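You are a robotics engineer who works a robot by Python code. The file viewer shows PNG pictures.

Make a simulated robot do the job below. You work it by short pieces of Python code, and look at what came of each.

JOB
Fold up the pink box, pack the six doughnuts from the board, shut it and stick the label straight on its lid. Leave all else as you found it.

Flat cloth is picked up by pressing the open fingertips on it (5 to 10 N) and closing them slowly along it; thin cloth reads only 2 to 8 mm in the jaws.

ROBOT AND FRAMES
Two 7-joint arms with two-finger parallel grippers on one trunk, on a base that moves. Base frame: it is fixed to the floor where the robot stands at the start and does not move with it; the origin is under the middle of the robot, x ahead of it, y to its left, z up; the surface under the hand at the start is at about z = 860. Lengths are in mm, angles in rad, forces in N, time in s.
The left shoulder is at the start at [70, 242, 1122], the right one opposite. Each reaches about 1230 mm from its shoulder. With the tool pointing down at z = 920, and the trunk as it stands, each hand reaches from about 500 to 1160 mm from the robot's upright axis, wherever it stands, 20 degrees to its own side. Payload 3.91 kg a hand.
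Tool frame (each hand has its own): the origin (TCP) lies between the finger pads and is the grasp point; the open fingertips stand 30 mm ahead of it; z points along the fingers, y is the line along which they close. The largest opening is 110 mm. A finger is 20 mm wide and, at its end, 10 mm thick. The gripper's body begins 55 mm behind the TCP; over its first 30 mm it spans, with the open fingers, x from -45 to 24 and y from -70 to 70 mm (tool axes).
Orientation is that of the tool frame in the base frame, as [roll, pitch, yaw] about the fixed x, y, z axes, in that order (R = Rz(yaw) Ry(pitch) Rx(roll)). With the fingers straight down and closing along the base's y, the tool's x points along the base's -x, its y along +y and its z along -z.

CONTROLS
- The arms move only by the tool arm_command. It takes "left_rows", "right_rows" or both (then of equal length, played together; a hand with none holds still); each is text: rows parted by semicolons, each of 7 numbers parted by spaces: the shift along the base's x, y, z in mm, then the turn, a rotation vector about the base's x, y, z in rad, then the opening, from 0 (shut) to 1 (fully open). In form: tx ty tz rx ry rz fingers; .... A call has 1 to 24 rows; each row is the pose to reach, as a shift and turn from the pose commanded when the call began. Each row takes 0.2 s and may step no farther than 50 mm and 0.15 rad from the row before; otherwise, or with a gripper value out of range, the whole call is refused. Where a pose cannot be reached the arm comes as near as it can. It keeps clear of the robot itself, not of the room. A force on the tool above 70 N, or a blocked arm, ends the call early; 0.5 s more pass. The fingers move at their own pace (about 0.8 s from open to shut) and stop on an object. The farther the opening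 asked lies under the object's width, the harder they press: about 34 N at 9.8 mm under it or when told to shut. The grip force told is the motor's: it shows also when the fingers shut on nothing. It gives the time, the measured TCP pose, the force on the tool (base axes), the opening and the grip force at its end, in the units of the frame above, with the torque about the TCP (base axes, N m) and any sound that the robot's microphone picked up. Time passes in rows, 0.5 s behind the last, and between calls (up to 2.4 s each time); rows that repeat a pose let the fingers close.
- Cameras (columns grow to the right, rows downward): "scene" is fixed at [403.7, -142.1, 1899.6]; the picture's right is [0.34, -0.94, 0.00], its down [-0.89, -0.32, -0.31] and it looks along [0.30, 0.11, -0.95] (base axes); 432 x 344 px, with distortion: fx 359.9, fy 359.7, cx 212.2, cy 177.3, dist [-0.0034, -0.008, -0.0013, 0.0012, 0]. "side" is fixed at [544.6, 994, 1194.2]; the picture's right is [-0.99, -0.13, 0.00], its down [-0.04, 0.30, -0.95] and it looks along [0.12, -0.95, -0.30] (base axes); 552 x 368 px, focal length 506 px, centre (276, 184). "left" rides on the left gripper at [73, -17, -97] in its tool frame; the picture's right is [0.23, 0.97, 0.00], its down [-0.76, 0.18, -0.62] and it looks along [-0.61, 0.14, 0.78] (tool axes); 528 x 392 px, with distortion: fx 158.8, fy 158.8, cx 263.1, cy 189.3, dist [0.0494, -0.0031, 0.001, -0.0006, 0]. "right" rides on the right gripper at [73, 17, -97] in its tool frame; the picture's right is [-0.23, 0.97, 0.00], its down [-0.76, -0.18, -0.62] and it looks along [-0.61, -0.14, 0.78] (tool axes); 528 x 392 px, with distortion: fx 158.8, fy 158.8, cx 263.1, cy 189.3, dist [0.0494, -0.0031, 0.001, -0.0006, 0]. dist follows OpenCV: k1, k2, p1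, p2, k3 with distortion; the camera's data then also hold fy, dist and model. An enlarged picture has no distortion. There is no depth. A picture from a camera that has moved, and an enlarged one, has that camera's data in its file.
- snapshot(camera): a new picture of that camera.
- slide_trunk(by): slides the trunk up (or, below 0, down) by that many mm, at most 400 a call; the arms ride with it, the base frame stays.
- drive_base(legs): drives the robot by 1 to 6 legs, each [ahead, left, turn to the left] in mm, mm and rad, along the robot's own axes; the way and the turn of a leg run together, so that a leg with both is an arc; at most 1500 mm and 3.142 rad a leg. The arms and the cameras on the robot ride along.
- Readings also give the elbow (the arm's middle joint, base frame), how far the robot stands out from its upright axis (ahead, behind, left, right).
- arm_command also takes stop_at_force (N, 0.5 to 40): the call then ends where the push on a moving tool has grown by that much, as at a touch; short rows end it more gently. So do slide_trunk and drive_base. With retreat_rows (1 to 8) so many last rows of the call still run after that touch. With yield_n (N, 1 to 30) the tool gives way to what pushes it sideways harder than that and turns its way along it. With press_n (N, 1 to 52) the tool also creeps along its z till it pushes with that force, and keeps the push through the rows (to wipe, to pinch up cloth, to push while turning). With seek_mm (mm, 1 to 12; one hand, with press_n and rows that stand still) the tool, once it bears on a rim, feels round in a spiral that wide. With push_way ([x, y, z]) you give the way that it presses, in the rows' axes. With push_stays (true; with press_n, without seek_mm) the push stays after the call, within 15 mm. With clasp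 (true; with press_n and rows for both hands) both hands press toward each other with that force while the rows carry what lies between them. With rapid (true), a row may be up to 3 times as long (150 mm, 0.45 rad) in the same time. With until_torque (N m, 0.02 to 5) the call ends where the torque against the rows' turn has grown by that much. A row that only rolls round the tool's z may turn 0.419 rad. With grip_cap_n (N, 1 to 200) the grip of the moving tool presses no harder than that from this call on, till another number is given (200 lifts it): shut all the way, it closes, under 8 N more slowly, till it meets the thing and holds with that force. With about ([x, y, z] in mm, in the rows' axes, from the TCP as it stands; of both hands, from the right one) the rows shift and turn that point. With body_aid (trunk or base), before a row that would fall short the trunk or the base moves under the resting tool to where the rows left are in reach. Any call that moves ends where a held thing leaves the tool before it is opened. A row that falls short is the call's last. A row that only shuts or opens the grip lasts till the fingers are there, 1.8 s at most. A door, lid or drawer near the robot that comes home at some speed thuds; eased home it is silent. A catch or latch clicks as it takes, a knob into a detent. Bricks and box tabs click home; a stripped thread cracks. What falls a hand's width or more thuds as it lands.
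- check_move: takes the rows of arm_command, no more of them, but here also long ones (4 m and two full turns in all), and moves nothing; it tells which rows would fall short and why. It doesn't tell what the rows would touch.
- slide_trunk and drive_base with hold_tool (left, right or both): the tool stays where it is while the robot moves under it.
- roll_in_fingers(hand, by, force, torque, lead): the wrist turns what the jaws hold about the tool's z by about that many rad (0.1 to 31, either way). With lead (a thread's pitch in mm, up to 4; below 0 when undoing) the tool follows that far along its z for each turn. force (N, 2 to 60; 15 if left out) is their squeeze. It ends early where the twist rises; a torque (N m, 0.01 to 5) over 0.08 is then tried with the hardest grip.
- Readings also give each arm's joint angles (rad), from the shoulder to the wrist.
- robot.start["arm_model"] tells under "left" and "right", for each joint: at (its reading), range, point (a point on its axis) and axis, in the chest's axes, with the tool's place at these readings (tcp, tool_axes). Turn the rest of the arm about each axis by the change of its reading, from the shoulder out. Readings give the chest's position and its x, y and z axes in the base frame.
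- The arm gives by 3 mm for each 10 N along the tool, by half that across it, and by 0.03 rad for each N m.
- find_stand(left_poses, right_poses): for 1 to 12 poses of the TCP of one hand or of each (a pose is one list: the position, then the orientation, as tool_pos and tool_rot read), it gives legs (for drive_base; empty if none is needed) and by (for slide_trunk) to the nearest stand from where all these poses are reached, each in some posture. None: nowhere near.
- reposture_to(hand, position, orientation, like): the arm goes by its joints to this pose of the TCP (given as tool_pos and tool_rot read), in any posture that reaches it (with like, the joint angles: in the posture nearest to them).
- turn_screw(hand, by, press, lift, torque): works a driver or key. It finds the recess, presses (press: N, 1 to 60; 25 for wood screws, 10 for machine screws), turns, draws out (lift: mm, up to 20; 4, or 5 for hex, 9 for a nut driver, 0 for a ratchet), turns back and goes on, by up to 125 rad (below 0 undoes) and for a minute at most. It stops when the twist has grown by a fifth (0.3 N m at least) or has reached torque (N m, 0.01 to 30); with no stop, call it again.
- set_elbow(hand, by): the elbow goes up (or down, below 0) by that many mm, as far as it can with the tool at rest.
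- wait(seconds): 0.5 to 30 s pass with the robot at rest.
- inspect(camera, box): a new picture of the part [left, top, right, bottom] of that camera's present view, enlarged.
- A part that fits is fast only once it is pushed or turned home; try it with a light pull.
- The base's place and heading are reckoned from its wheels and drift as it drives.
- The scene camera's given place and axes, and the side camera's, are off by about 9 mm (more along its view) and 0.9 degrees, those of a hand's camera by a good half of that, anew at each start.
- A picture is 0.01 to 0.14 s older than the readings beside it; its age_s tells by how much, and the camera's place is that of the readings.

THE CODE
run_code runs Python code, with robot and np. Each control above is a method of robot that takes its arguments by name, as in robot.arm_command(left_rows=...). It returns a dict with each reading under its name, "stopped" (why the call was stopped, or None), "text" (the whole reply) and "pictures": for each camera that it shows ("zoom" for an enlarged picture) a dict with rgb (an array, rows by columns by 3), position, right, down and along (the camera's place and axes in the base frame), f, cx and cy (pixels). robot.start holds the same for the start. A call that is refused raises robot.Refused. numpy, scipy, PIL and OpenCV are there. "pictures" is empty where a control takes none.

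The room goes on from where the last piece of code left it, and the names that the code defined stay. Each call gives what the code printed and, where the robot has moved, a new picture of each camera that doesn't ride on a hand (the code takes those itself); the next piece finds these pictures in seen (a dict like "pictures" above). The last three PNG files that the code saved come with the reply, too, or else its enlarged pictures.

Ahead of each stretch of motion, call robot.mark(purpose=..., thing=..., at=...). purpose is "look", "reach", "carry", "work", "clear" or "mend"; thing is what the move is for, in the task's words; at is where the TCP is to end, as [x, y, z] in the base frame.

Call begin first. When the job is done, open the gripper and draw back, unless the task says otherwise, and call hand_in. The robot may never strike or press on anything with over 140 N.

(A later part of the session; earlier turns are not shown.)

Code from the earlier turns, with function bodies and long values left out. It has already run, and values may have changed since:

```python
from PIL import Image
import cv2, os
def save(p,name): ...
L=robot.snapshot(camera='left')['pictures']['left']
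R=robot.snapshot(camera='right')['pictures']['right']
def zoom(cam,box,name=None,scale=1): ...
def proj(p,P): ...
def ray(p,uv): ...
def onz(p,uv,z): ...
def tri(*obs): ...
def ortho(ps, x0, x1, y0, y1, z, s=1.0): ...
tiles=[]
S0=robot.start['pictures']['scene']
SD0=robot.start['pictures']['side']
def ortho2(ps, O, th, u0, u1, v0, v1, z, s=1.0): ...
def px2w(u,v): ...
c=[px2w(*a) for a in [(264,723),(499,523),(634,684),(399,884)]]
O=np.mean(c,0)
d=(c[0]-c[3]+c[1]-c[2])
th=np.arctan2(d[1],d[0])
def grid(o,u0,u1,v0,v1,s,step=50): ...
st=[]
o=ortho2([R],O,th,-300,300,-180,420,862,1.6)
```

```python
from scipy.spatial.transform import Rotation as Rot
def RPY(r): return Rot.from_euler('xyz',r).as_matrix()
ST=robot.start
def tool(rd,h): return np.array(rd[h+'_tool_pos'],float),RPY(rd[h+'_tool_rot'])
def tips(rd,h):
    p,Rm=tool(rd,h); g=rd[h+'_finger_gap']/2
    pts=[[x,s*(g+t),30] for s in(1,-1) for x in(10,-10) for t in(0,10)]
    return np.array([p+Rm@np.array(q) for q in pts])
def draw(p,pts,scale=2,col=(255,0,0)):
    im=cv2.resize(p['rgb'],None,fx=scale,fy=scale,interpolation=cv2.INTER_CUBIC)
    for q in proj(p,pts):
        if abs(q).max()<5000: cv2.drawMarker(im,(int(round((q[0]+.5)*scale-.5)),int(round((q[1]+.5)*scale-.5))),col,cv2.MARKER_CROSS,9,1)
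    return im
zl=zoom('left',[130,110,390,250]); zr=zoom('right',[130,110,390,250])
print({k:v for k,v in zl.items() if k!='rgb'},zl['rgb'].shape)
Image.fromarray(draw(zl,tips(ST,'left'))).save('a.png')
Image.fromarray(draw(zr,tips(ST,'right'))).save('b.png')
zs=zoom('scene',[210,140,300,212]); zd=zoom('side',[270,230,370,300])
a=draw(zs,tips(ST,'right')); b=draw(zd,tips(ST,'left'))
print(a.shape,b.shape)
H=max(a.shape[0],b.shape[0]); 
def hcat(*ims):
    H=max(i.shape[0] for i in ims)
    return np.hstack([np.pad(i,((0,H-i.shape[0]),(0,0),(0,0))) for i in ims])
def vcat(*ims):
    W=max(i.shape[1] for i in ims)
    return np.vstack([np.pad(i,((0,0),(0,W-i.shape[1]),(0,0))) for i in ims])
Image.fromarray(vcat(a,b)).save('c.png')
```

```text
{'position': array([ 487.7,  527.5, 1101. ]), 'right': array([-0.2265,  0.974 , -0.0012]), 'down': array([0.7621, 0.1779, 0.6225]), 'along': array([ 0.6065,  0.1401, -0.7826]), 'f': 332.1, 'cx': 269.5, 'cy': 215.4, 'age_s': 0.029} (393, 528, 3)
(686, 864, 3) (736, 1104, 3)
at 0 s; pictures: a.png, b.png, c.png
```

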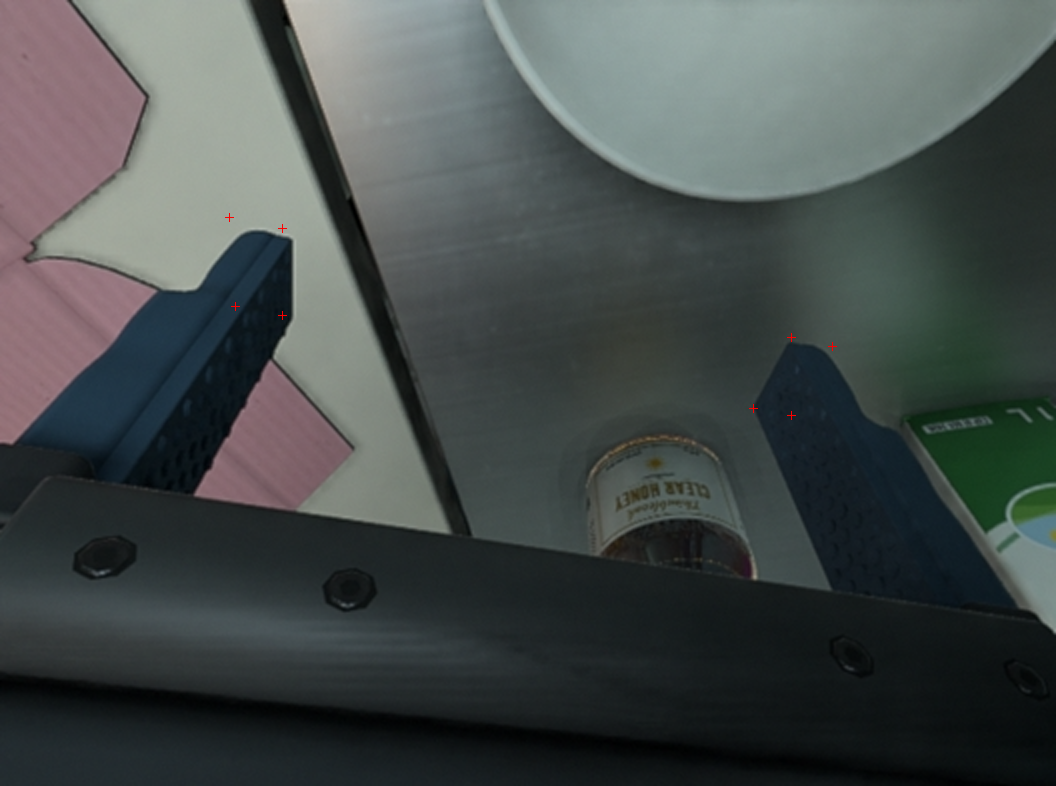

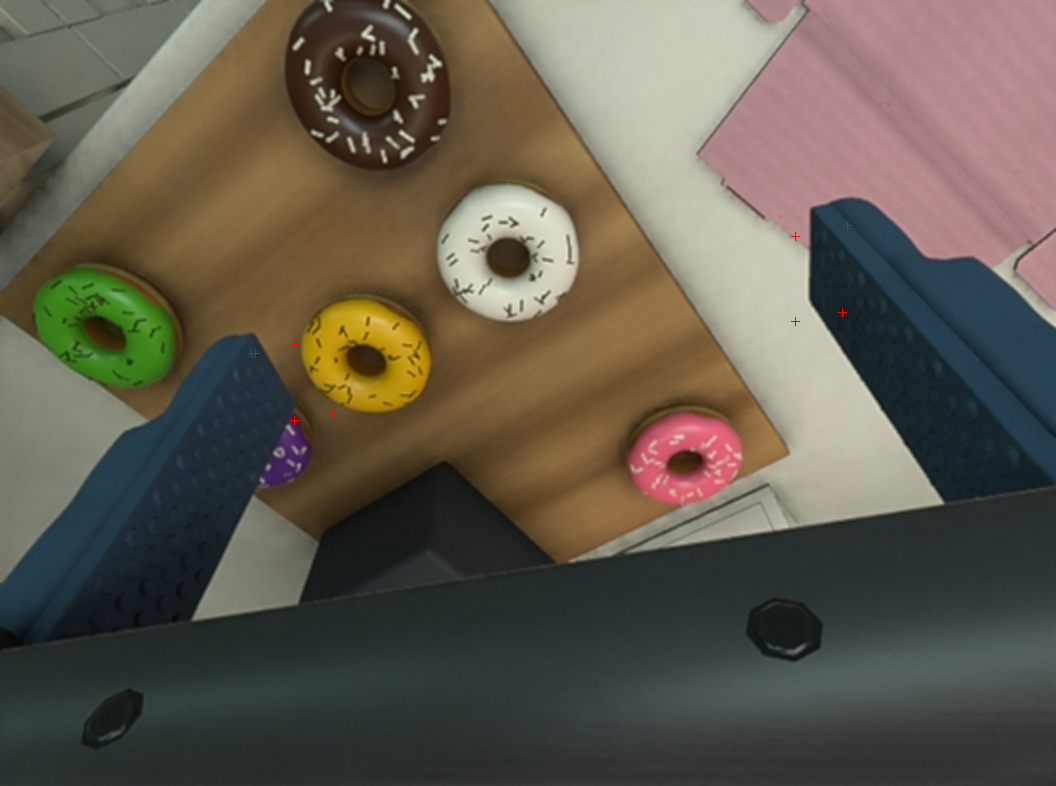

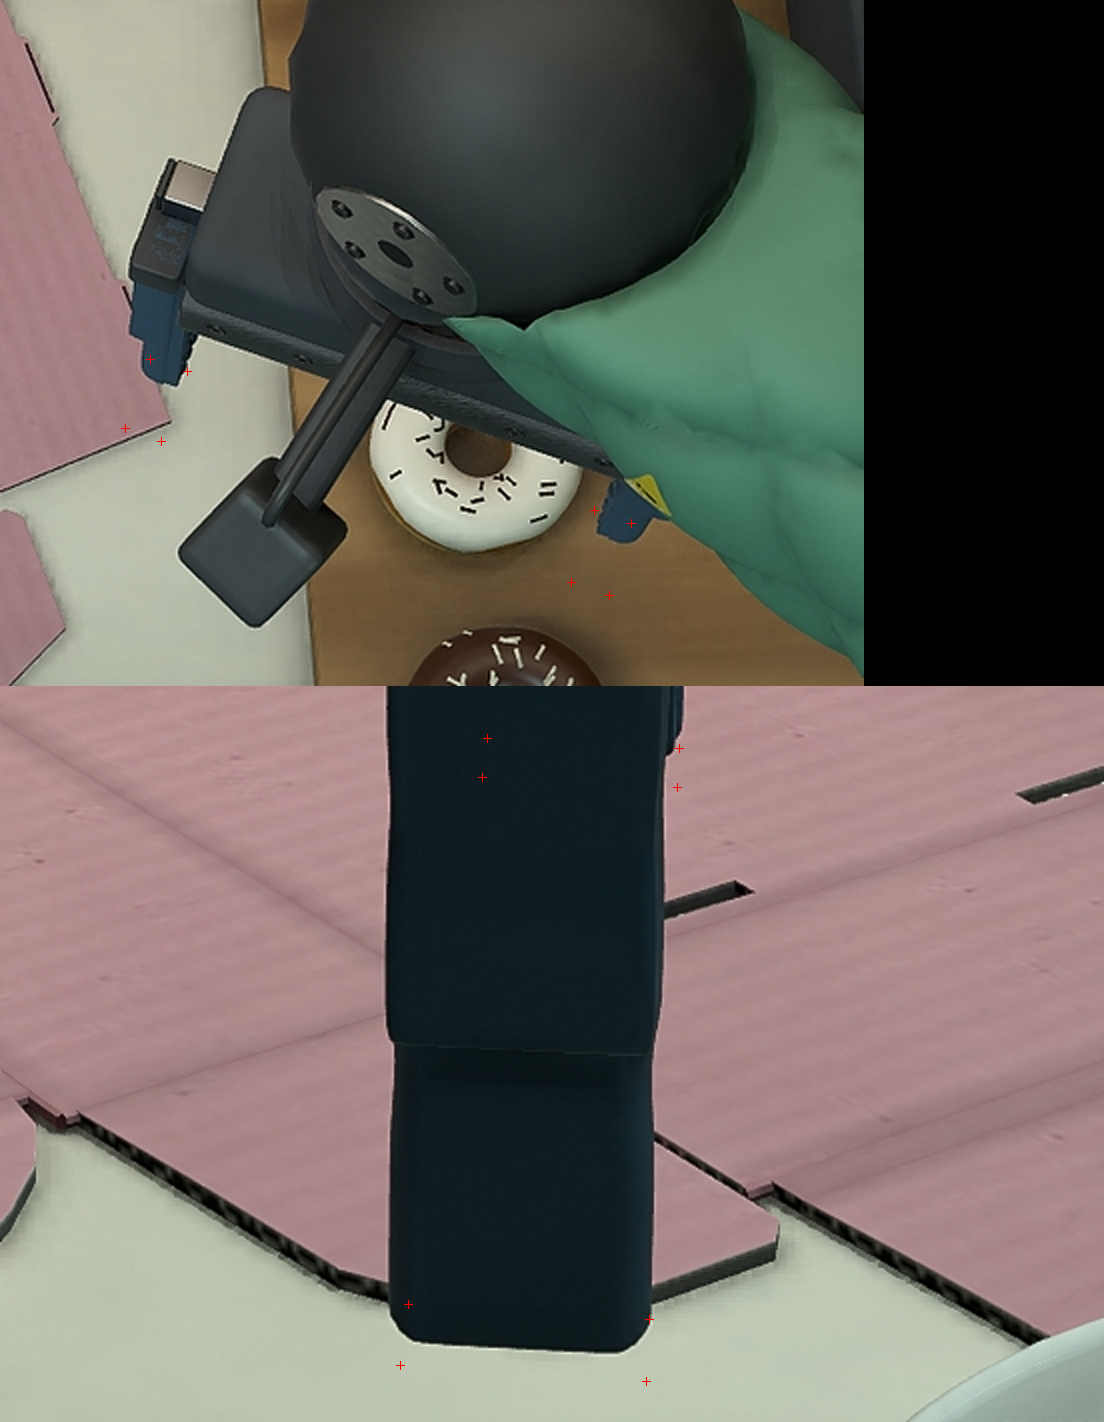

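```python
from scipy.optimize import least_squares
def EV(th): return np.array([np.cos(th),np.sin(th),0.])
def EU(th): return np.array([np.sin(th),-np.cos(th),0.])
def o2uv(p,px,py,s):
    P=np.array([O[0],O[1],862.])+(px/s-300)*EU(th)+(420-py/s)*EV(th)
    return proj(p,P)[0]
sc={'sLB':(352,751),'sLF':(353,932),'sRB':(846.5,749),'sRF':(847.5,929.5),'fL':(250,259),'fR':(944,258),'fL2':(250,393),'fR2':(944,392),
'iRB':(1124,679),'iRF':(1126,997),'iLB':(73,683),'iLF':(76,1002),'eRB':(1014,577),'eLB':(183,579),'eRF':(1017,1101),'eLF':(186,1104),'notch':(602,1118)}
sd={'sRB':(681,633),'sRF':(686,779),'sLF':(290.5,784),'iRB':(900,575),'iRF':(910,832),'iLF':(69,841),'eRB':(810,492),'eLF':(160,927),'notch':(492,934),'fR2':(750,346),'fL2':(200,346)}
lf={'sLB':(275,621),'fL':(191,243),'eLB':(141,488),'iLB':(56,569),'eRB':(797,484)}
rt={'sRB':(648,625),'sRF':(650,772),'fR':(725,224),'fR2':(726,337),'eRB':(783,483),'iRF':(877,825),'eRF':(789,912)}
# obs: (cam, picture, toolpose or None, name or fixed 3D point, uv, sigma_px)
OBS=[]
for k,v in sc.items(): OBS.append(('scene',S0,k,o2uv(S0,*v,2),0.15))
for k,v in sd.items(): OBS.append(('side',SD0,k,o2uv(SD0,*v,1.6),0.3))
for k,v in lf.items(): OBS.append(('left',L,k,o2uv(L,*v,1.6),0.6))
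for k,v in rt.items(): OBS.append(('right',R,k,o2uv(R,*v,1.6),0.6))
def s2(u,v,s=2): return np.array([(u+.5)/s-.5,(v+.5)/s-.5])
def tp(rd,h,q):
    p,Rm=tool(rd,h); return p+Rm@np.array(q,float)
for q,uv in [((10,-55,30),(292,238)),((-10,-55,30),(292,317)),((10,55,30),(791,344)),((-10,55,30),(756,409))]:
    OBS.append(('left',zl,tp(ST,'left',q),s2(*uv),1.5))
for q,uv in [((10,-55,30),(251,334)),((-10,-55,30),(294,404)),((10,55,30),(811,208)),((10*-1,55,30),(809,298))]:
    OBS.append(('right',zr,tp(ST,'right',q),s2(*uv),1.5))
OBS.append(('side',zd,tp(ST,'left',(0,63,30)),s2(519,1348-686),6))
OBS.append(('scene',zs,tp(ST,'right',(10,55,30)),s2(177,386),3))
OBS.append(('scene',zs,tp(ST,'right',(10,-55,30)),s2(597,537),3))
def corr(p,e):
    q=dict(p); M=np.stack([p['right'],p['down'],p['along']],1)
    q['position']=p['position']+M@e[:3]
    M2=M@Rot.from_rotvec(e[3:]).as_matrix()
    q['right'],q['down'],q['along']=M2.T
    return q
CAMS=['scene','side','left','right']
names=list(sc)
m0={k:np.array([v[0]/2-300,420-v[1]/2]) for k,v in sc.items()}
def unpack(x):
    E={c:x[6*i:6*i+6] for i,c in enumerate(CAMS)}
    ox,oy,oz,t=x[24:28]
    m={k:x[28+2*i:30+2*i] for i,k in enumerate(names)}
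    return E,np.array([ox,oy,oz]),t,m
def res(x):
    E,Ob,t,m=unpack(x); r=[]
    for c,p,k,uv,sg in OBS:
        P=Ob+m[k][0]*EU(t)+m[k][1]*EV(t) if isinstance(k,str) else k
        r+=list((proj(corr(p,E[c]),P)[0]-uv)/sg)
    for c in CAMS:
        f=1 if c in('scene','side') else .6
        r+=list(E[c]/(f*np.array([6,6,14,.011,.011,.011])))
    r.append((Ob[2]-863)/3)
    for a,b in [('sLB','sRB'),('sLF','sRF'),('fL','fR'),('fL2','fR2'),('iLB','iRB'),('iLF','iRF'),('eLB','eRB'),('eLF','eRF')]:
        r+=[(m[a][0]+m[b][0])/.3,(m[a][1]-m[b][1])/.3]
    for a,b in [('sLB','sLF'),('sRB','sRF'),('iLB','iLF'),('iRB','iRF'),('eLB','eLF'),('eRB','eRF')]:
        r+=[(m[a][0]-m[b][0])/.3,(m[a][1]+m[b][1])/.3]
    return np.array(r)
x0=np.r_[np.zeros(24),O,863,th,np.concatenate([m0[k] for k in names])]
sol=least_squares(res,x0,x_scale='jac',loss='soft_l1')
E,Ob,tb,mm=unpack(sol.x)
np.set_printoptions(precision=3,suppress=True,linewidth=160)
for c in CAMS: print(c,E[c])
print(Ob,np.degrees(tb)); print({k:np.round(v,1).tolist() for k,v in mm.items()})
print(np.round(res(sol.x)[:2*len(OBS)],1))
cov=np.linalg.inv(sol.jac.T@sol.jac); print(np.sqrt(np.diag(cov))[24:28])
```

```text
scene [-7.706  8.455 11.067 -0.005  0.004 -0.004]
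side [ 4.482 -0.465  4.862 -0.006 -0.005  0.011]
left [-1.879 -0.699 -3.044 -0.001  0.004  0.001]
right [ 3.43   0.682 15.691 -0.001 -0.002  0.003]
[599.316 170.41  861.664] 40.38080989023337
{'sLB': [-121.8, 44.5], 'sLF': [-121.8, -44.5], 'sRB': [121.7, 44.4], 'sRF': [121.8, -44.4], 'fL': [-170.5, 285.3], 'fR': [170.6, 285.3], 'fL2': [-170.6, 220.0], 'fR2': [170.5, 219.6], 'iRB': [258.6, 78.1], 'iRF': [258.6, -78.1], 'iLB': [-258.6, 78.1], 'iLF': [-258.6, -78.1], 'eRB': [204.6, 128.9], 'eLB': [-204.6, 128.9], 'eRF': [204.6, -129.0], 'eLF': [-204.6, -128.9], 'notch': [0.1, -136.5]}
[ 0.  -0.3  0.1 -0.1  0.3 -0.   0.3  0.2 -0.2  0.7 -0.3 -0.3  0.5 -0.   0.2 -0.4  0.5  0.3 -0.4  0.2  0.3  0.1 -0.5 -0.5  0.  -0.7 -0.4  0.4 -0.5  0.1  0.2
  0.3 -0.2  0.  -0.7  0.1  0.3 -0.2 -0.8  0.3 -0.1 -0.   1.  -0.4  0.3  0.1  0.3  0.1 -0.1  1.  -0.1 -0.7 -1.7  0.7  1.7 -0.8 -0.2 -0.6 -0.   1.8 -0.1  0.5
 -0.   0.3  0.3 -0.3 -0.1  0.   0.1 -0.3 -0.3 -0.4  0.6  0.6 -0.7  0.1 -0.4 -0.1  0.6  0.3  0.1 -1.   0.1  1.1  0.3 -1.  -0.5  0.3 -0.1 -1.1  0.6  1.2 -0.2
 -1.1 -0.   1.5 -0.6 -0.2  0.5  0.7 -0.5 -0.5]
[0.743 0.643 1.076 0.002]
at 0 s; pictures: none, as the robot has not moved
```

```python
def C(p,cam): return corr(p,E[cam])
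def w2b(P): 
    d=np.array(P,float)-Ob; return np.array([d@EU(tb),d@EV(tb),d[2]])
Sc=C(S0,'scene'); Sd=C(SD0,'side'); Lc=C(L,'left'); Rc=C(R,'right')
o=ortho2([Sc]+[C(t,'scene') for t in tiles],Ob,tb,-480,720,-450,520,860,1)
Image.fromarray(grid(o,-480,720,-450,520,1,100)).save('a.png')
o=ortho2([Lc],Ob,tb,-700,100,-100,700,860,1)
Image.fromarray(grid(o,-700,100,-100,700,1,100)).save('b.png')
# card top row, seen from the side camera
print('card corners',[tri((Sc,a),(Sd,b)) for a,b in [((243,118),(167,179))]])
print('bowl',onz(Sd,(430,327),905),'milk cap',tri((Sd,(120,236)),(Lc,(505,385))))
for nm,a,b in [('pink',(247,134),(298,196)),('white',(259,188),(256,147)),('choc',(262,216),(221,104))]:
    print(nm,tri((Sc,a),(Rc,b)))
Image.fromarray(cv2.resize(S0['rgb'],None,fx=2.5,fy=2.5,interpolation=cv2.INTER_CUBIC)).save('c.png')
```

```text
card corners [(array([927.946, -51.189, 860.732]), [3.013774405424601, 3.0137744054246123])]
bowl [449.008 543.197 905.   ] milk cap (array([ 650.095,  765.695, 1089.879]), [0.7919291259724599, 0.7919291259727327])
pink (array([876.28 , -90.847, 875.855]), [10.094296264916615, 10.094296264916615])
white (array([ 717.574, -166.513,  898.885]), [1.6161732996162472, 1.6161732996162788])
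choc (array([ 640.45 , -199.744,  900.462]), [0.7110458578058926, 0.7110458578058372])
at 0 s; pictures: a.png, b.png, c.png
```

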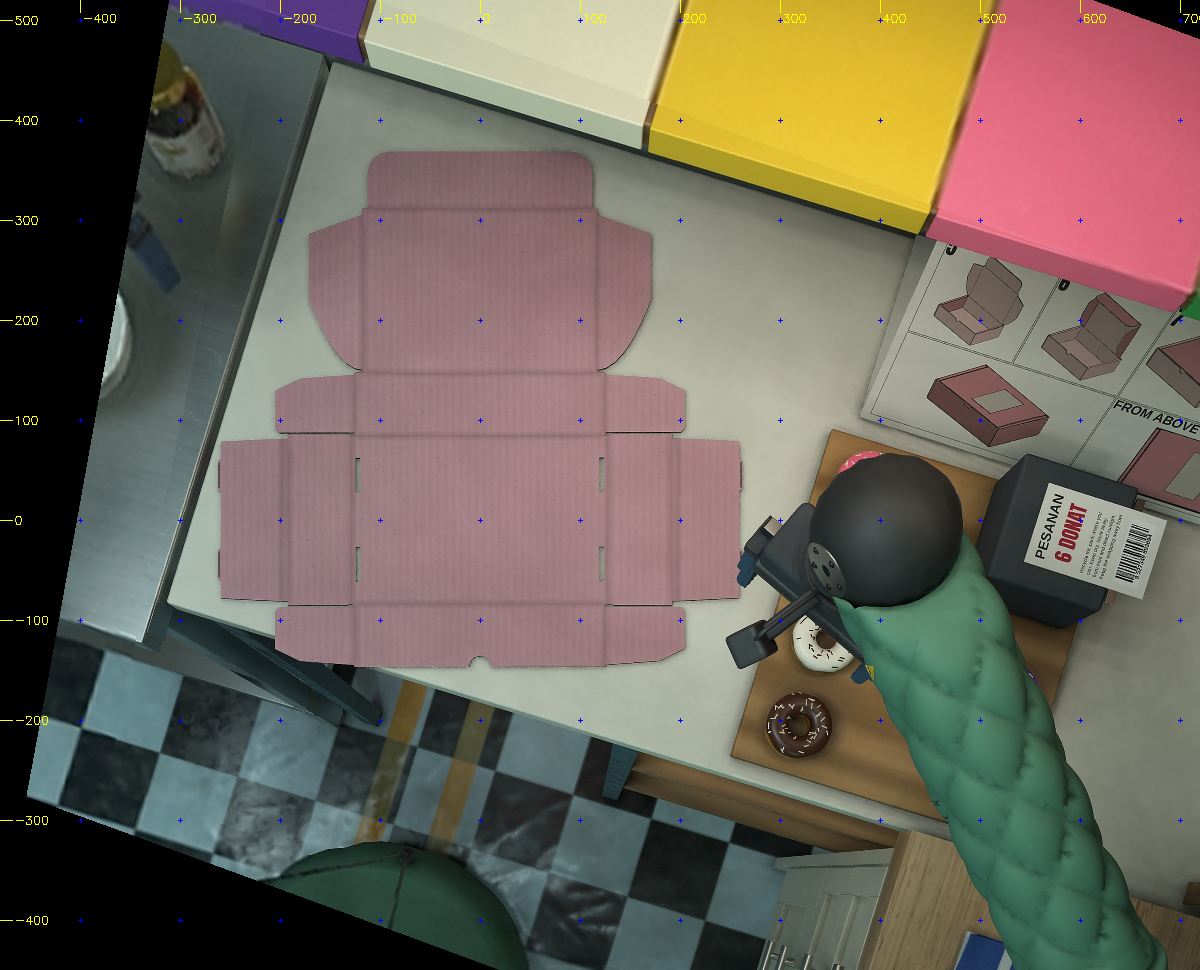

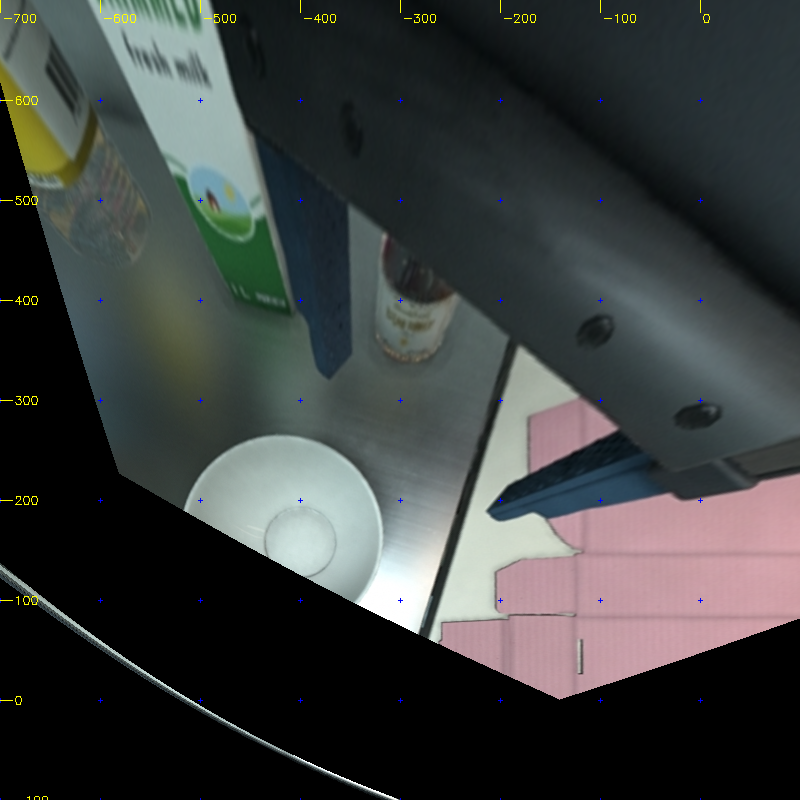

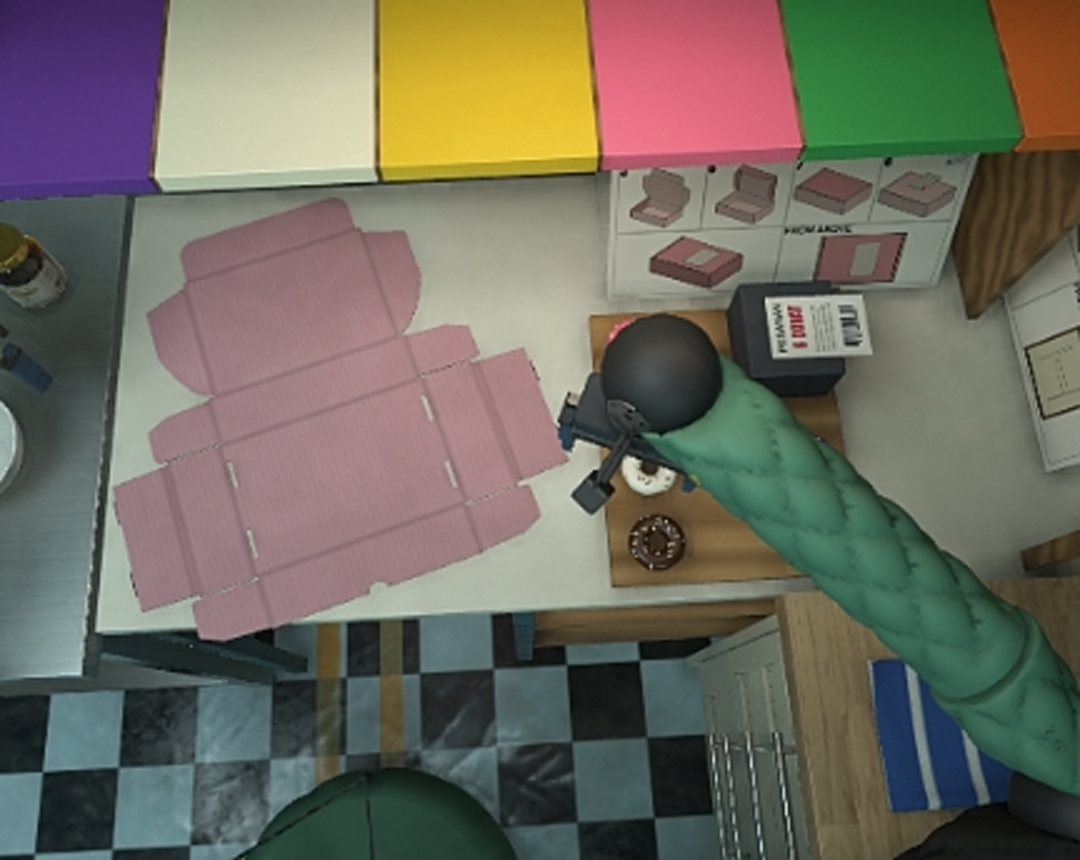

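```python
AM=ST['arm_model']
def fk(h,q,full=False):
    m=AM[h]; T=np.eye(3); t=np.zeros(3); pts=[];axs=[]
    for i in range(7):
        a=np.array(m['axis'][i],float); a/=np.linalg.norm(a); p=np.array(m['point'][i],float)
        pts.append(T@p+t); axs.append(T@a)
        Ri=Rot.from_rotvec(a*(q[i]-m['at'][i])).as_matrix()
        t=t+T@(p-Ri@p); T=T@Ri
    P=T@np.array(m['tcp'],float)+t; Rm=T@np.array(m['tool_axes'],float).T
    return (P,Rm,np.array(pts),np.array(axs)) if full else (P,Rm)
def ik(h,P,Rm,q0,it=60,center=0.02):
    q=np.array(q0,float); rg=np.array(AM[h]['range']); mid=rg.mean(1); half=(rg[:,1]-rg[:,0])/2
    for k in range(it):
        p,r,pts,ax=fk(h,q,True)
        e=np.r_[(P-p)/300,Rot.from_matrix(Rm@r.T).as_rotvec()]
        J=np.vstack([np.cross(ax,p-pts).T/300,ax.T])
        Ji=J.T@np.linalg.inv(J@J.T+1e-3*np.eye(6))
        n=np.linalg.norm(e); 
        if n>0.4: e=e*0.4/n
        g=-((q-mid)/half)**7*0.3*(k<it-8)
        q=np.clip(q+Ji@e+(np.eye(7)-Ji@J)@g,rg[:,0],rg[:,1])
    p,r,pts,ax=fk(h,q,True)
    return q,np.linalg.norm(P-p),np.linalg.norm(Rot.from_matrix(Rm@r.T).as_rotvec()),pts
def Bm(): return np.stack([EU(tb),EV(tb),np.array([0,0,1.])],1)
def b2w(p): return Ob+Bm()@np.array(p,float)
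def ori(z,x):
    z=np.array(z,float); z/=np.linalg.norm(z); x=np.array(x,float); x-=z*(x@z); x/=np.linalg.norm(x)
    return np.stack([x,np.cross(z,x),z],1)
s,c_=np.sin,np.cos; D=np.radians
tests={'left':[('front lift',(-60,-92,30),ori((0,0,-1),(-1,0,0))),('front lift b',(-60,-92,30),ori((0,0,-1),(1,0,0))),
 ('tuck lift',(-50,314,30),ori((0,0,-1),(-1,0,0))),('tuck up',(-50,20,232),ori((0,1,-.4),(-1,0,0))),
 ('side lift',(-203,0,30),ori((0,0,-1),(0,-1,0))),('side scoop',(-203,0,60),ori((1,0,-1),(0,-1,0))),('side over',(-100,0,110),ori((-1,0,-1),(0,-1,0))),
 ('straddle',(-124,0,40),ori((0,0,-1),(0,-1,0))),('hold',(-130,0,22),ori((1,0,-1),(-1,0,0))),('hold b',(-130,0,22),ori((1,0,-1),(1,0,0)))],
 'right':[('hold',(130,0,22),ori((-1,0,-1),(-1,0,0))),('hold b',(130,0,22),ori((-1,0,-1),(1,0,0))),
 ('side lift',(203,0,30),ori((0,0,-1),(0,-1,0))),('side scoop',(203,0,60),ori((-1,0,-1),(0,-1,0))),('side over',(100,0,110),ori((1,0,-1),(0,-1,0))),
 ('choc',(305,-210,45),ori((0,0,-1),(0,-1,0))),('green',(490,-260,45),ori((0,0,-1),(0,-1,0))),('put',(-80,40,35),ori((0,0,-1),(-1,0,0))),
 ('label',(650,-50,100),ori((-.95,.3,-.2),(-.3,-.95,0))),('label b',(650,-50,100),ori((-.95,.3,-.2),(.3,.95,0))),('label put',(0,-70,75),ori((0,1,-.2),(1,0,0))),('label put b',(0,-70,75),ori((0,1,-.2),(-1,0,0)))]}
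def evalstand(x,y,hd,dz):
    Rz=Rot.from_euler('z',hd).as_matrix(); ch=np.array([x,y,0])+Rz@np.array([8.7,2.9,1121+dz])
    for h in tests:
        for nm,p,r in tests[h]:
            best=None
            for q7 in (AM[h]['at'][6],-2.5,0,2.5):
                q0=list(AM[h]['at']); q0[6]=q7
                q,ep,er,pts=ik(h,Rz.T@(b2w(p)-ch),Rz.T@Bm()@r,q0,40)
                if best is None or ep+300*er<best[1]+300*best[2]-1: best=(q,ep,er,pts)
                if ep<1 and er<.01: break
            q,ep,er,pts=best
            print(h,nm.ljust(12),np.round(q,2),'%.0f %.2f'%(ep,er),'elbow',np.round(w2b(ch+Rz@pts[3])))
print('here'); evalstand(0,0,0,150)
print('turned'); evalstand(-50,-130,D(28),150)
```

```text
here
left front lift   [ 1.09  0.91 -1.52  2.35  1.14 -1.54  0.58] 0 0.00 elbow [-496.  152.  249.]
left front lift b [ 1.26  0.9  -1.71  2.35  1.17 -1.44 -2.52] 0 0.00 elbow [-481.  168.  298.]
left tuck lift    [ 1.07  0.96 -1.23  1.6   1.29 -1.51 -0.26] 0 0.00 elbow [-521.  150.  262.]
left tuck up      [ 2.05  0.54 -2.37  2.47  0.79 -1.95  1.05] 0 0.00 elbow [-310.  140.  611.]
left side lift    [ 0.54  1.24 -0.93  2.4   1.12 -1.55  1.77] 0 0.00 elbow [-699.   64.  248.]
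left side scoop   [ 0.24  1.59 -0.86  2.46  0.89 -0.4   1.82] 0 0.00 elbow [-793.   15.  402.]
left side over    [ 1.78  0.7  -2.19  2.1   1.83 -1.78  2.02] 0 0.00 elbow [-366.  180.  485.]
left straddle     [ 0.87  1.1  -1.22  2.32  1.17 -1.57  1.87] 0 0.00 elbow [-611.  114.  246.]
left hold         [ 0.    1.24 -0.52  2.38  0.92 -0.7   0.09] 0 0.00 elbow [-761.   -2.  219.]
left hold b       [-0.21  0.29  0.18  2.38  0.9  -1.55  2.55] 0 0.00 elbow [-567. -304. -101.]
right hold         [ 1.11  0.49 -1.43  1.61 -1.21  1.25 -1.32] 0 0.00 elbow [ 429. -471.  199.]
right hold b       [ 1.21  0.49 -1.56  1.61 -1.12  1.16  1.79] 0 0.00 elbow [ 441. -461.  238.]
right side lift    [ 1.45  0.44 -1.78  1.72 -1.72  1.33 -2.54] 0 0.00 elbow [ 447. -419.  344.]
right side scoop   [ 0.95  0.47 -1.08  1.56 -1.35  1.54 -2.89] 0 0.00 elbow [ 406. -493.  139.]
right side over    [ 1.82  0.01 -2.16  1.84 -1.83  1.65 -2.02] 0 0.00 elbow [ 292. -250.  530.]
right choc         [ 1.43  0.89 -1.77  2.07 -1.8   1.35 -2.63] 0 0.00 elbow [ 510. -651.  353.]
right green        [ 1.46  1.06 -1.77  1.86 -1.71  1.31 -3.  ] 0 0.03 elbow [ 507. -742.  370.]
right put          [ 1.41  0.05 -1.78  1.72 -1.75  1.39 -0.58] 0 0.00 elbow [ 311. -257.  322.]
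right label        [ 1.33  0.57 -1.67  0.62 -0.23  1.84  2.77] 47 0.01 elbow [ 469. -488.  295.]
right label b      [ 1.25  0.51 -1.35  0.49 -0.51  1.93 -0.31] 34 0.02 elbow [ 452. -463.  267.]
right label put    [-0.28 -0.25 -0.44  2.26 -2.84  0.86  0.96] 0 0.00 elbow [-213. -657. -100.]
right label put b  [-0.27 -0.21 -0.46  2.26 -2.85  0.85 -2.13] 0 0.00 elbow [-194. -663. -106.]
turned
left front lift   [ 1.29  0.54 -1.64  2.    1.27 -1.48  0.13] 0 0.00 elbow [-556.  -63.  278.]
left front lift b [ 0.72  0.4  -0.99  2.    0.9  -1.98  3.  ] 0 0.00 elbow [-519. -184.   44.]
left tuck lift    [ 1.29  0.24 -1.4   0.88  1.3  -1.48 -0.73] 0 0.00 elbow [-395.  -44.  275.]
left tuck up      [ 1.49  0.5  -1.72  2.15  0.27 -1.81  0.23] 0 0.00 elbow [-533.  -41.  370.]
left side lift    [ 1.18  0.8  -1.47  1.97  1.25 -1.51  1.39] 0 0.00 elbow [-686. -124.  263.]
left side scoop   [ 0.46  0.79 -0.61  2.03  1.37 -1.19  0.98] 0 0.00 elbow [-729. -287.   72.]
left side over    [ 1.8   0.21 -2.2   1.7   1.76 -1.76  1.57] 0 0.00 elbow [-384.  -38.  517.]
left straddle     [ 1.26  0.66 -1.55  1.91  1.29 -1.5   1.47] 0 0.00 elbow [-615.  -83.  278.]
left hold         [ 0.53  0.69 -0.76  1.96  1.27 -1.13 -0.54] 0 0.00 elbow [-681. -259.   55.]
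left hold b       [ 0.38  0.53 -0.52  1.96  1.17 -1.34  2.53] 0 0.00 elbow [-621. -306.  -16.]
right hold         [ 1.02  0.86 -1.3   1.69 -1.21  1.09 -1.21] 0 0.00 elbow [ 508. -433.  221.]
right hold b       [ 1.16  0.88 -1.5   1.69 -1.1   1.    1.88] 0 0.00 elbow [ 516. -418.  265.]
right side lift    [ 1.37  0.84 -1.67  1.78 -1.75  1.36 -2.39] 0 0.00 elbow [ 509. -380.  331.]
right side scoop   [ 0.78  0.84 -0.85  1.66 -1.33  1.38 -2.78] 0 0.00 elbow [ 495. -473.  155.]
right side over    [ 1.8   0.37 -2.2   1.82 -1.77  1.73 -1.94] 0 0.00 elbow [ 331. -214.  511.]
right choc         [ 1.22  1.28 -1.55  2.17 -1.84  1.37 -2.44] 0 0.00 elbow [ 594. -604.  344.]
right green        [ 1.1   1.51 -1.44  2.01 -1.74  1.28 -2.84] 0 0.00 elbow [ 599. -726.  383.]
right put          [ 1.4   0.4  -1.71  1.68 -1.74  1.39 -0.47] 0 0.00 elbow [ 339. -216.  323.]
right label        [ 1.31  1.05 -1.81  0.77 -0.02  1.7   2.7 ] 0 0.00 elbow [ 562. -486.  326.]
right label b      [ 1.07  1.05 -1.29  0.77 -0.32  1.72 -0.32] 0 0.00 elbow [ 557. -504.  275.]
right label put    [-0.21 -0.4  -0.08  2.26 -2.86  0.79  0.94] 6 0.08 elbow [-164. -690.  -83.]
right label put b  [-0.21 -0.4  -0.08  2.26 -2.86  0.79 -2.2 ] 6 0.08 elbow [-164. -691.  -83.]
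at 0 s; pictures: none, as the robot has not moved
```

```python
RD=dict(ST)
def upd(r,show=True):
    global RD
    RD={**RD,**r}
    if show: rep(r)
    return r
def bpose(h):
    p,Rm=tool(RD,h); return w2b(p),Bm().T@Rm
def rep(r):
    out='t=%.1f stopped=%s'%(r.get('clock',-1),r.get('stopped'))
    for h in('left','right'):
        if h+'_tool_pos' in r:
            p,Rm=bpose(h)
            out+='\n %s tcp %s z %s gap %.1f F %s T %s g %.0f'%(h[0].upper(),np.round(p,1),np.round(Rm[:,2],3),r[h+'_finger_gap'],np.round(Bm().T@np.array(r[h+'_force']),1),np.round(Bm().T@np.array(r[h+'_ft_torque']),2),r[h+'_gripper_force'])
    known=('clock','left_','right_','trunk','robot x','stands','chest')
    ex=[l for l in r['text'].split('\n') if not l.startswith(known)]
    print(out, ('\n  | '+' | '.join(ex)) if ex else '')
robot.mark(purpose='reach',thing='pink box',at=[621,62,1086])
r=upd(robot.slide_trunk(by=150,hold_tool='both'))
r=upd(robot.drive_base(legs=[[-65,-114,0.489]],hold_tool='left'))
print(r['text'])
```

```text
t=2.8 stopped=None
 L tcp [-310.   211.1  140.8] z [ 0.    -0.004 -1.   ] gap 109.6 F [ 0.2 -0.2  0.1] T [0.01 0.01 0.02] g 0
 R tcp [ 282.1 -151.3  224.1] z [-0.    -0.003 -1.   ] gap 110.1 F [-0.2  0.1  0.2] T [0.01 0.01 0.01] g 0 
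t=7.7 stopped=None
 L tcp [-318.8  212.3  140.5] z [ 0.002  0.001 -1.   ] gap 109.6 F [-0.1 -0.4  0.3] T [ 0.   -0.01 -0.01] g 0
 R tcp [ 92.7 -48.1 225.2] z [ 0.001 -0.002 -1.   ] gap 110.1 F [0.2 0.5 0.4] T [ 0.01  0.   -0.01] g 0 
clock: 7.7
left_tool_pos: [554.5, 550.8, 1002.2]
left_tool_rot: [3.142, 0.002, -3.135]
left_force: [-0.4, -0.2, 0.3]
left_ft_torque: [-0.01, -0.01, -0.01]
left_finger_gap: 109.6
left_gripper_force: 0.1
left_joint angles: [0.911, 0.681, -0.703, 1.646, 1.054, -1.96, 0.147]
left_elbow: [80.1, 577.4, 1027.1]
right_tool_pos: [622.7, 68.6, 1086.9]
right_tool_rot: [-3.14, -0.002, -2.646]
right_force: [0.5, 0.2, 0.4]
right_ft_torque: [0.01, -0.01, -0.01]
right_finger_gap: 110.1
right_gripper_force: 0.0
right_joint angles: [1.349, 0.784, -1.279, 2.075, -1.653, 1.763, -1.88]
right_elbow: [668.0, -427.2, 1190.4]
trunk travel left (down, up): [-715.0, 225.0]
robot x, y, heading: [-33.0, -122.0, 0.498]
stands out: [904.0, 270.0, 665.0, 687.0]
chest position: [-22.6, -115.8, 1269.2]
chest axes: [[0.8795, 0.4759, -0.0099], [-0.4759, 0.8795, -0.0003], [0.0085, 0.005, 1.0]]
at 8 s; pictures: scene, side
```

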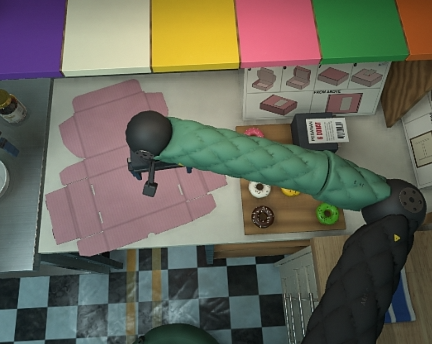

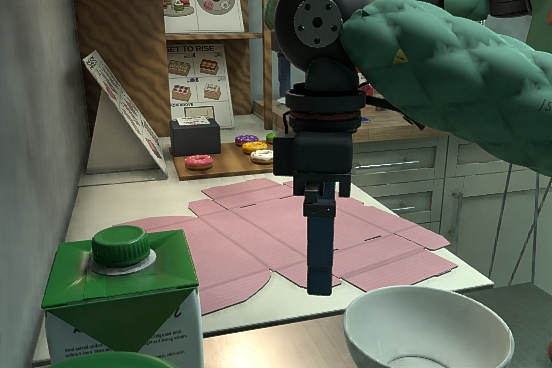

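```python
def snap(cam):
    return C(robot.snapshot(camera=cam)['pictures'][cam],cam)
def zm(cam,box):
    return C(robot.inspect(camera=cam,box=[int(b) for b in box])['pictures']['zoom'],cam)
half=[((125,-147),(14,-147)),((204.6,-129),(204.6,-92)),((128,-144.3),(180,-141.2)),((180,-141.2),(204.6,-129)),
((258.6,-78),(258.6,-62)),((258.6,-26),(258.6,26)),((258.6,62),(258.6,78)),((200,-81.3),(258.6,-78.1)),((200,81.3),(258.6,78.1)),
((204.6,92),(204.6,129)),((128,144.3),(180,141.2)),((180,141.2),(204.6,129)),((170.6,220),(170.6,285.3)),((170.6,285.3),(119,304.3)),((112.3,316),(112.3,345)),((88,369),(0,369))]
SEG=[]
for a,b in half:
    SEG.append((np.array(a,float),np.array(b,float))); SEG.append((np.array([-a[0],a[1]],float),np.array([-b[0],b[1]],float)))
def bw(p,Ob_,t): 
    p=np.atleast_2d(p); return Ob_+p[:,:1]*EU(t)+p[:,1:2]*EV(t)
def pinkness(im):
    f=im.astype(np.float32); return (f[...,0]-f[...,1])
def edgeobs(p,Ob_,t,segs=None,rng=6,step=6):
    pk=pinkness(p['rgb']); out=[]; H,W=pk.shape
    for a,b in (segs or SEG):
        Ln=np.linalg.norm(b-a); d=(b-a)/Ln; n=np.array([d[1],-d[0]])
        for s_ in np.arange(3,Ln-2.5,step):
            m=a+d*s_; ts=np.linspace(-rng,rng,61)
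            q=proj(p,bw(m+ts[:,None]*n,Ob_,t))
            if q.min()<2 or q[:,0].max()>W-3 or q[:,1].max()>H-3: continue
            v=cv2.remap(pk,q[None,:,0].astype(np.float32),q[None,:,1].astype(np.float32),cv2.INTER_LINEAR)[0]
            lo,hi=v[:6].mean(),v[-6:].mean()
            if lo>hi: v=v[::-1];q=q[::-1];lo,hi=hi,lo
            if hi<22 or abs(lo)>12: continue
            mid=(hi+max(lo,0))/2; i=np.where(v<mid)[0][-1]
            if i>=58 or i<3: continue
            fr=(mid-v[i])/(v[i+1]-v[i]); uv=q[i]+fr*(q[i+1]-q[i])
            # must be table (bright) outside, not a finger
            o=p['rgb'][int(q[0,1]),int(q[0,0])].astype(float)
            if o.mean()<70: continue
            out.append((uv,m,n))
    return out
def fitblank(ps,Ob0,t0,segs=None,fitz=False,rngs=(10,5,3.5)):
    x=np.r_[Ob0,t0]
    for rng in rngs:
        ob=[(p,[(ray(p,uv),m,n) for uv,m,n in edgeobs(p,x[:3],x[3],segs,rng)]) for p in ps]
        def rs(y):
            r=[]
            for p,l in ob:
                if not l: continue
                rr=np.array([e[0] for e in l]); m=np.array([e[1] for e in l]); n=np.array([e[2] for e in l])
                P=p['position']+rr*((y[2]-p['position'][2])/rr[:,2])[:,None]-y[:3]
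                r+=list(((np.stack([P@EU(y[3]),P@EV(y[3])],1)-m)*n).sum(1))
            r.append((y[2]-Ob0[2])*(0.1 if fitz else 100))
            return np.array(r)
        so=least_squares(rs,x,loss='soft_l1',f_scale=.5,x_scale=[1,1,1,.005]); x=so.x
    r=rs(x); return x[:3],x[3],len(r)-1,np.median(abs(r))
T0=[C(t,'scene') for t in tiles]
print('scene0',fitblank(T0,Ob,tb))
Lp=snap('left');Rp=snap('right')
Rz_=[zm('right',[u,v,u+176,v+130]) for u in(0,176,352) for v in(0,120)]
Lz_=[zm('left',[0,v,176,v+130]) for v in(0,120)]+[zm('left',[100,140,276,270])]
print('R',fitblank(Rz_,Ob,tb,fitz=True)); print('R fixz',fitblank(Rz_,Ob,tb)); print('L',fitblank(Lz_,Ob,tb))
print('both',fitblank(Lz_+Rz_,Ob,tb,fitz=True))
print(Ob,tb)
Image.fromarray(hcat(Lp['rgb'],Rp['rgb'])).save('a.png')
o=ortho2(Rz_,Ob,tb,-300,300,-180,420,Ob[2],1.6)
for a,b in SEG: cv2.line(o,(int((a[0]+300)*1.6),int((420-a[1])*1.6)),(int((b[0]+300)*1.6),int((420-b[1])*1.6)),(0,255,0),1)
Image.fromarray(o).save('b.png')
```

```text
scene0 (array([599.339, 170.505, 861.663]), np.float64(0.7059611369383882), 207, np.float64(0.18061451165698372))
R (array([598.638, 175.638, 859.488]), np.float64(0.7084765667257891), 134, np.float64(0.17133655796417546))
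R fixz (array([597.66 , 175.365, 861.661]), np.float64(0.7100974483748705), 131, np.float64(0.9950545450773676))
L (array([596.603, 174.281, 861.663]), np.float64(0.7076484279113442), 69, np.float64(0.366580742521981))
both (array([598.247, 174.675, 860.412]), np.float64(0.7095953253268543), 200, np.float64(0.7344954763102716))
[599.316 170.41  861.664] 0.7047780872064624
at 8 s; pictures: a.png, b.png
```

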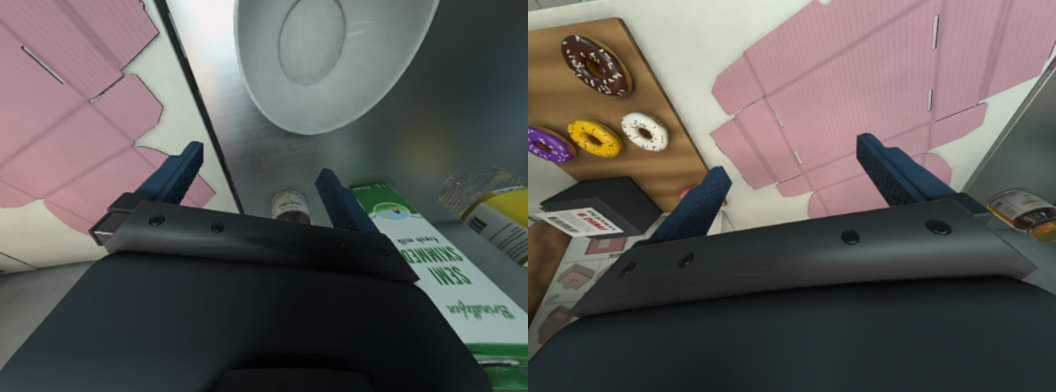

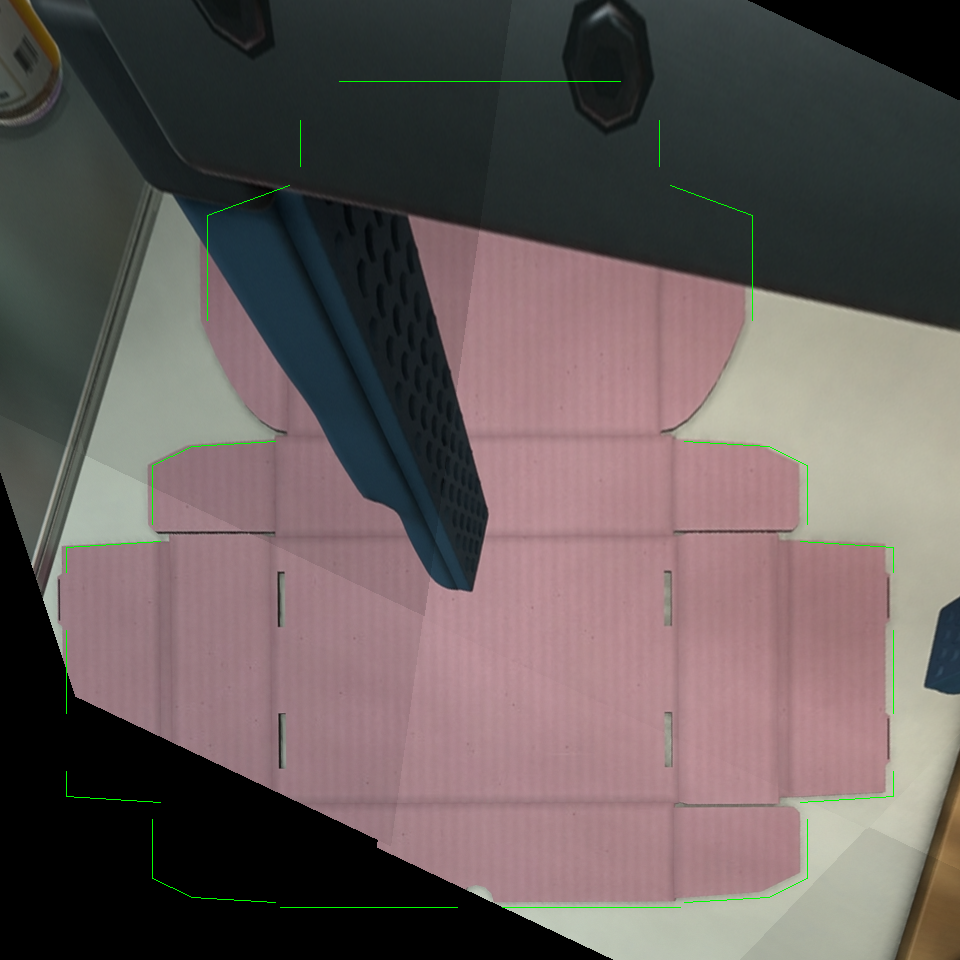

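```python
Ob_old=np.array([599.339,170.505,861.663]); tb_old=0.70596
Ob=np.array([598.0,175.0,861.5]); tb=0.709
DR={'R':Rot.from_euler('z',tb-tb_old).as_matrix()}; DR['t']=np.r_[Ob[:2],0]-DR['R']@np.r_[Ob_old[:2],0]
def C(p,cam):
    q=corr(p,E[cam])
    if cam in('scene','side'):
        q['position']=DR['R']@q['position']+DR['t']
        for k in('right','down','along'): q[k]=DR['R']@q[k]
    return q
from scipy.spatial.transform import Slerp
from scipy.ndimage import uniform_filter1d
def dense(start,wps,vmax,wmax,rnd):
    # poses in box frame: (p,R,gap mm)
    P=[start]+list(wps); ps=[];qs=[];gs=[]
    for (p0,r0,g0),(p1,r1,g1) in zip(P[:-1],P[1:]):
        rv=Rot.from_matrix(r1@r0.T).as_rotvec()
        cost=max(np.linalg.norm(np.array(p1,float)-p0)/vmax,np.linalg.norm(rv)/wmax,abs(g1-g0)/30,0.05)
        n=int(np.ceil(cost*20)); t=np.arange(n)/n
        ps.append(np.array(p0,float)+t[:,None]*(np.array(p1,float)-p0)); gs.append(g0+t*(g1-g0))
        qs.append((Rot.from_rotvec(t[:,None]*rv)*Rot.from_matrix(r0)).as_quat())
    ps=np.vstack(ps+[np.array(P[-1][0],float)[None]]); gs=np.r_[np.concatenate(gs),P[-1][2]]
    qs=np.vstack(qs+[Rot.from_matrix(P[-1][1]).as_quat()[None]])
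    for i in range(1,len(qs)):
        if qs[i]@qs[i-1]<0: qs[i]*=-1
    X=np.c_[ps,qs,gs]; k=int(rnd*10)
    if k>0 and len(X)>2*k+2:
        Xp=np.vstack([2*X[0]-X[k:0:-1],X,2*X[-1]-X[-2:-k-2:-1]])
        X=uniform_filter1d(Xp,2*k+1,axis=0)[k:-k]
    return X
def resample(X,n,ease):
    if ease and n>3:
        w=np.ones(n); w[0]=w[-1]=.5
        if n>7: w[-2]=.8; w[-1]=.35
        t=np.cumsum(w)/w.sum()
    else: t=np.arange(1,n+1)/n
    i=t*(len(X)-1)
    Y=np.stack([np.interp(i,np.arange(len(X)),X[:,j]) for j in range(X.shape[1])],1)
    return [(y[:3],Rot.from_quat(y[3:7]).as_matrix(),y[7]) for y in Y]
GAP={'left':110.,'right':110.}
def cur(h):
    p,r=bpose(h); return (p,r,GAP[h])
def rowtext(start,poses):
    p0,r0,_=start; B=Bm()
    return '; '.join(' '.join('%.4f'%v for v in np.r_[B@(np.array(p,float)-p0),B@Rot.from_matrix(r@r0.T).as_rotvec(),min(1,max(0,g/110))]) for p,r,g in poses)
def plan(left=None,right=None,v=46,w=.14,rnd=1.5,ease=True,hold=0,nmin=1):
    X={h:dense(cur(h),wp,v,w,rnd) for h,wp in(('left',left),('right',right)) if wp}
    c=max((len(x)-1)/20 for x in X.values())
    n=max(nmin,int(np.ceil(c+((1.35 if c>6 else 1) if ease and c>2.5 else 0)-1e-6)))
    out={h:resample(x,n,ease) for h,x in X.items()}
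    return {h:o+[o[-1]]*hold for h,o in out.items()}
def check(pl):
    n=len(next(iter(pl.values()))); idx=np.unique(np.linspace(0,n-1,min(n,24)).round().astype(int))
    r=robot.check_move(**{h+'_rows':rowtext(cur(h),[o[i] for i in idx]) for h,o in pl.items()})
    print(n,'rows:',r['text']); return r
def run(pl,show=True,**kw):
    n=len(next(iter(pl.values()))); starts={h:cur(h) for h in pl}
    k=int(np.ceil(n/24)); cuts=np.linspace(0,n,k+1).round().astype(int)
    for a,b in zip(cuts[:-1],cuts[1:]):
        r=robot.arm_command(**{h+'_rows':rowtext(starts[h],o[a:b]) for h,o in pl.items()},**kw)
        for h,o in pl.items(): starts[h]=o[b-1]; GAP[h]=o[b-1][2]
        upd(r,show and (b==n or r['stopped']))
        if r['stopped']: break
    return r
def mark(purpose,thing,p): robot.mark(purpose=purpose,thing=thing,at=[float(x) for x in b2w(p)])
def rot(axis,deg): return Rot.from_rotvec(np.array(axis,float)*D(deg)).as_matrix()
U,V,Z=np.eye(3)
def at(tip,Rm,off,g): 
    # pose that puts the tool point 'off' at 'tip'
    return (np.array(tip,float)-Rm@np.array(off,float),Rm,g)
R_front=ori((0,0,-1),(0,-1,0))   # camera toward the front, closing along u
R_left=ori((0,0,-1),(-1,0,0))    # camera toward the left, closing along v
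print(R_front,R_left)
RLf=rot(U,3)@R_left
print(RLf)
# tool y of R_left = +v ; outer (front) finger is at tool y=-55
pre=at((-28,-153,22),RLf,(0,-55,30),110)
pl=plan(left=[((-200,60,150),ori((0,0,-1),(-.9,-.45,0)),110),((pre[0][0]-15,pre[0][1]+5,100),RLf,110),pre],
        right=[((130,-10,45),R_front,110)])
check(pl)
```

```text
[[ 0. -1.  0.]
 [-1. -0.  0.]
 [ 0. -0. -1.]] [[-1.  0.  0.]
 [ 0.  1.  0.]
 [ 0.  0. -1.]]
[[-1.     0.     0.   ]
 [ 0.     0.999  0.052]
 [ 0.     0.052 -0.999]]
12 rows: every row is in reach
at 8 s; pictures: scene, side
```

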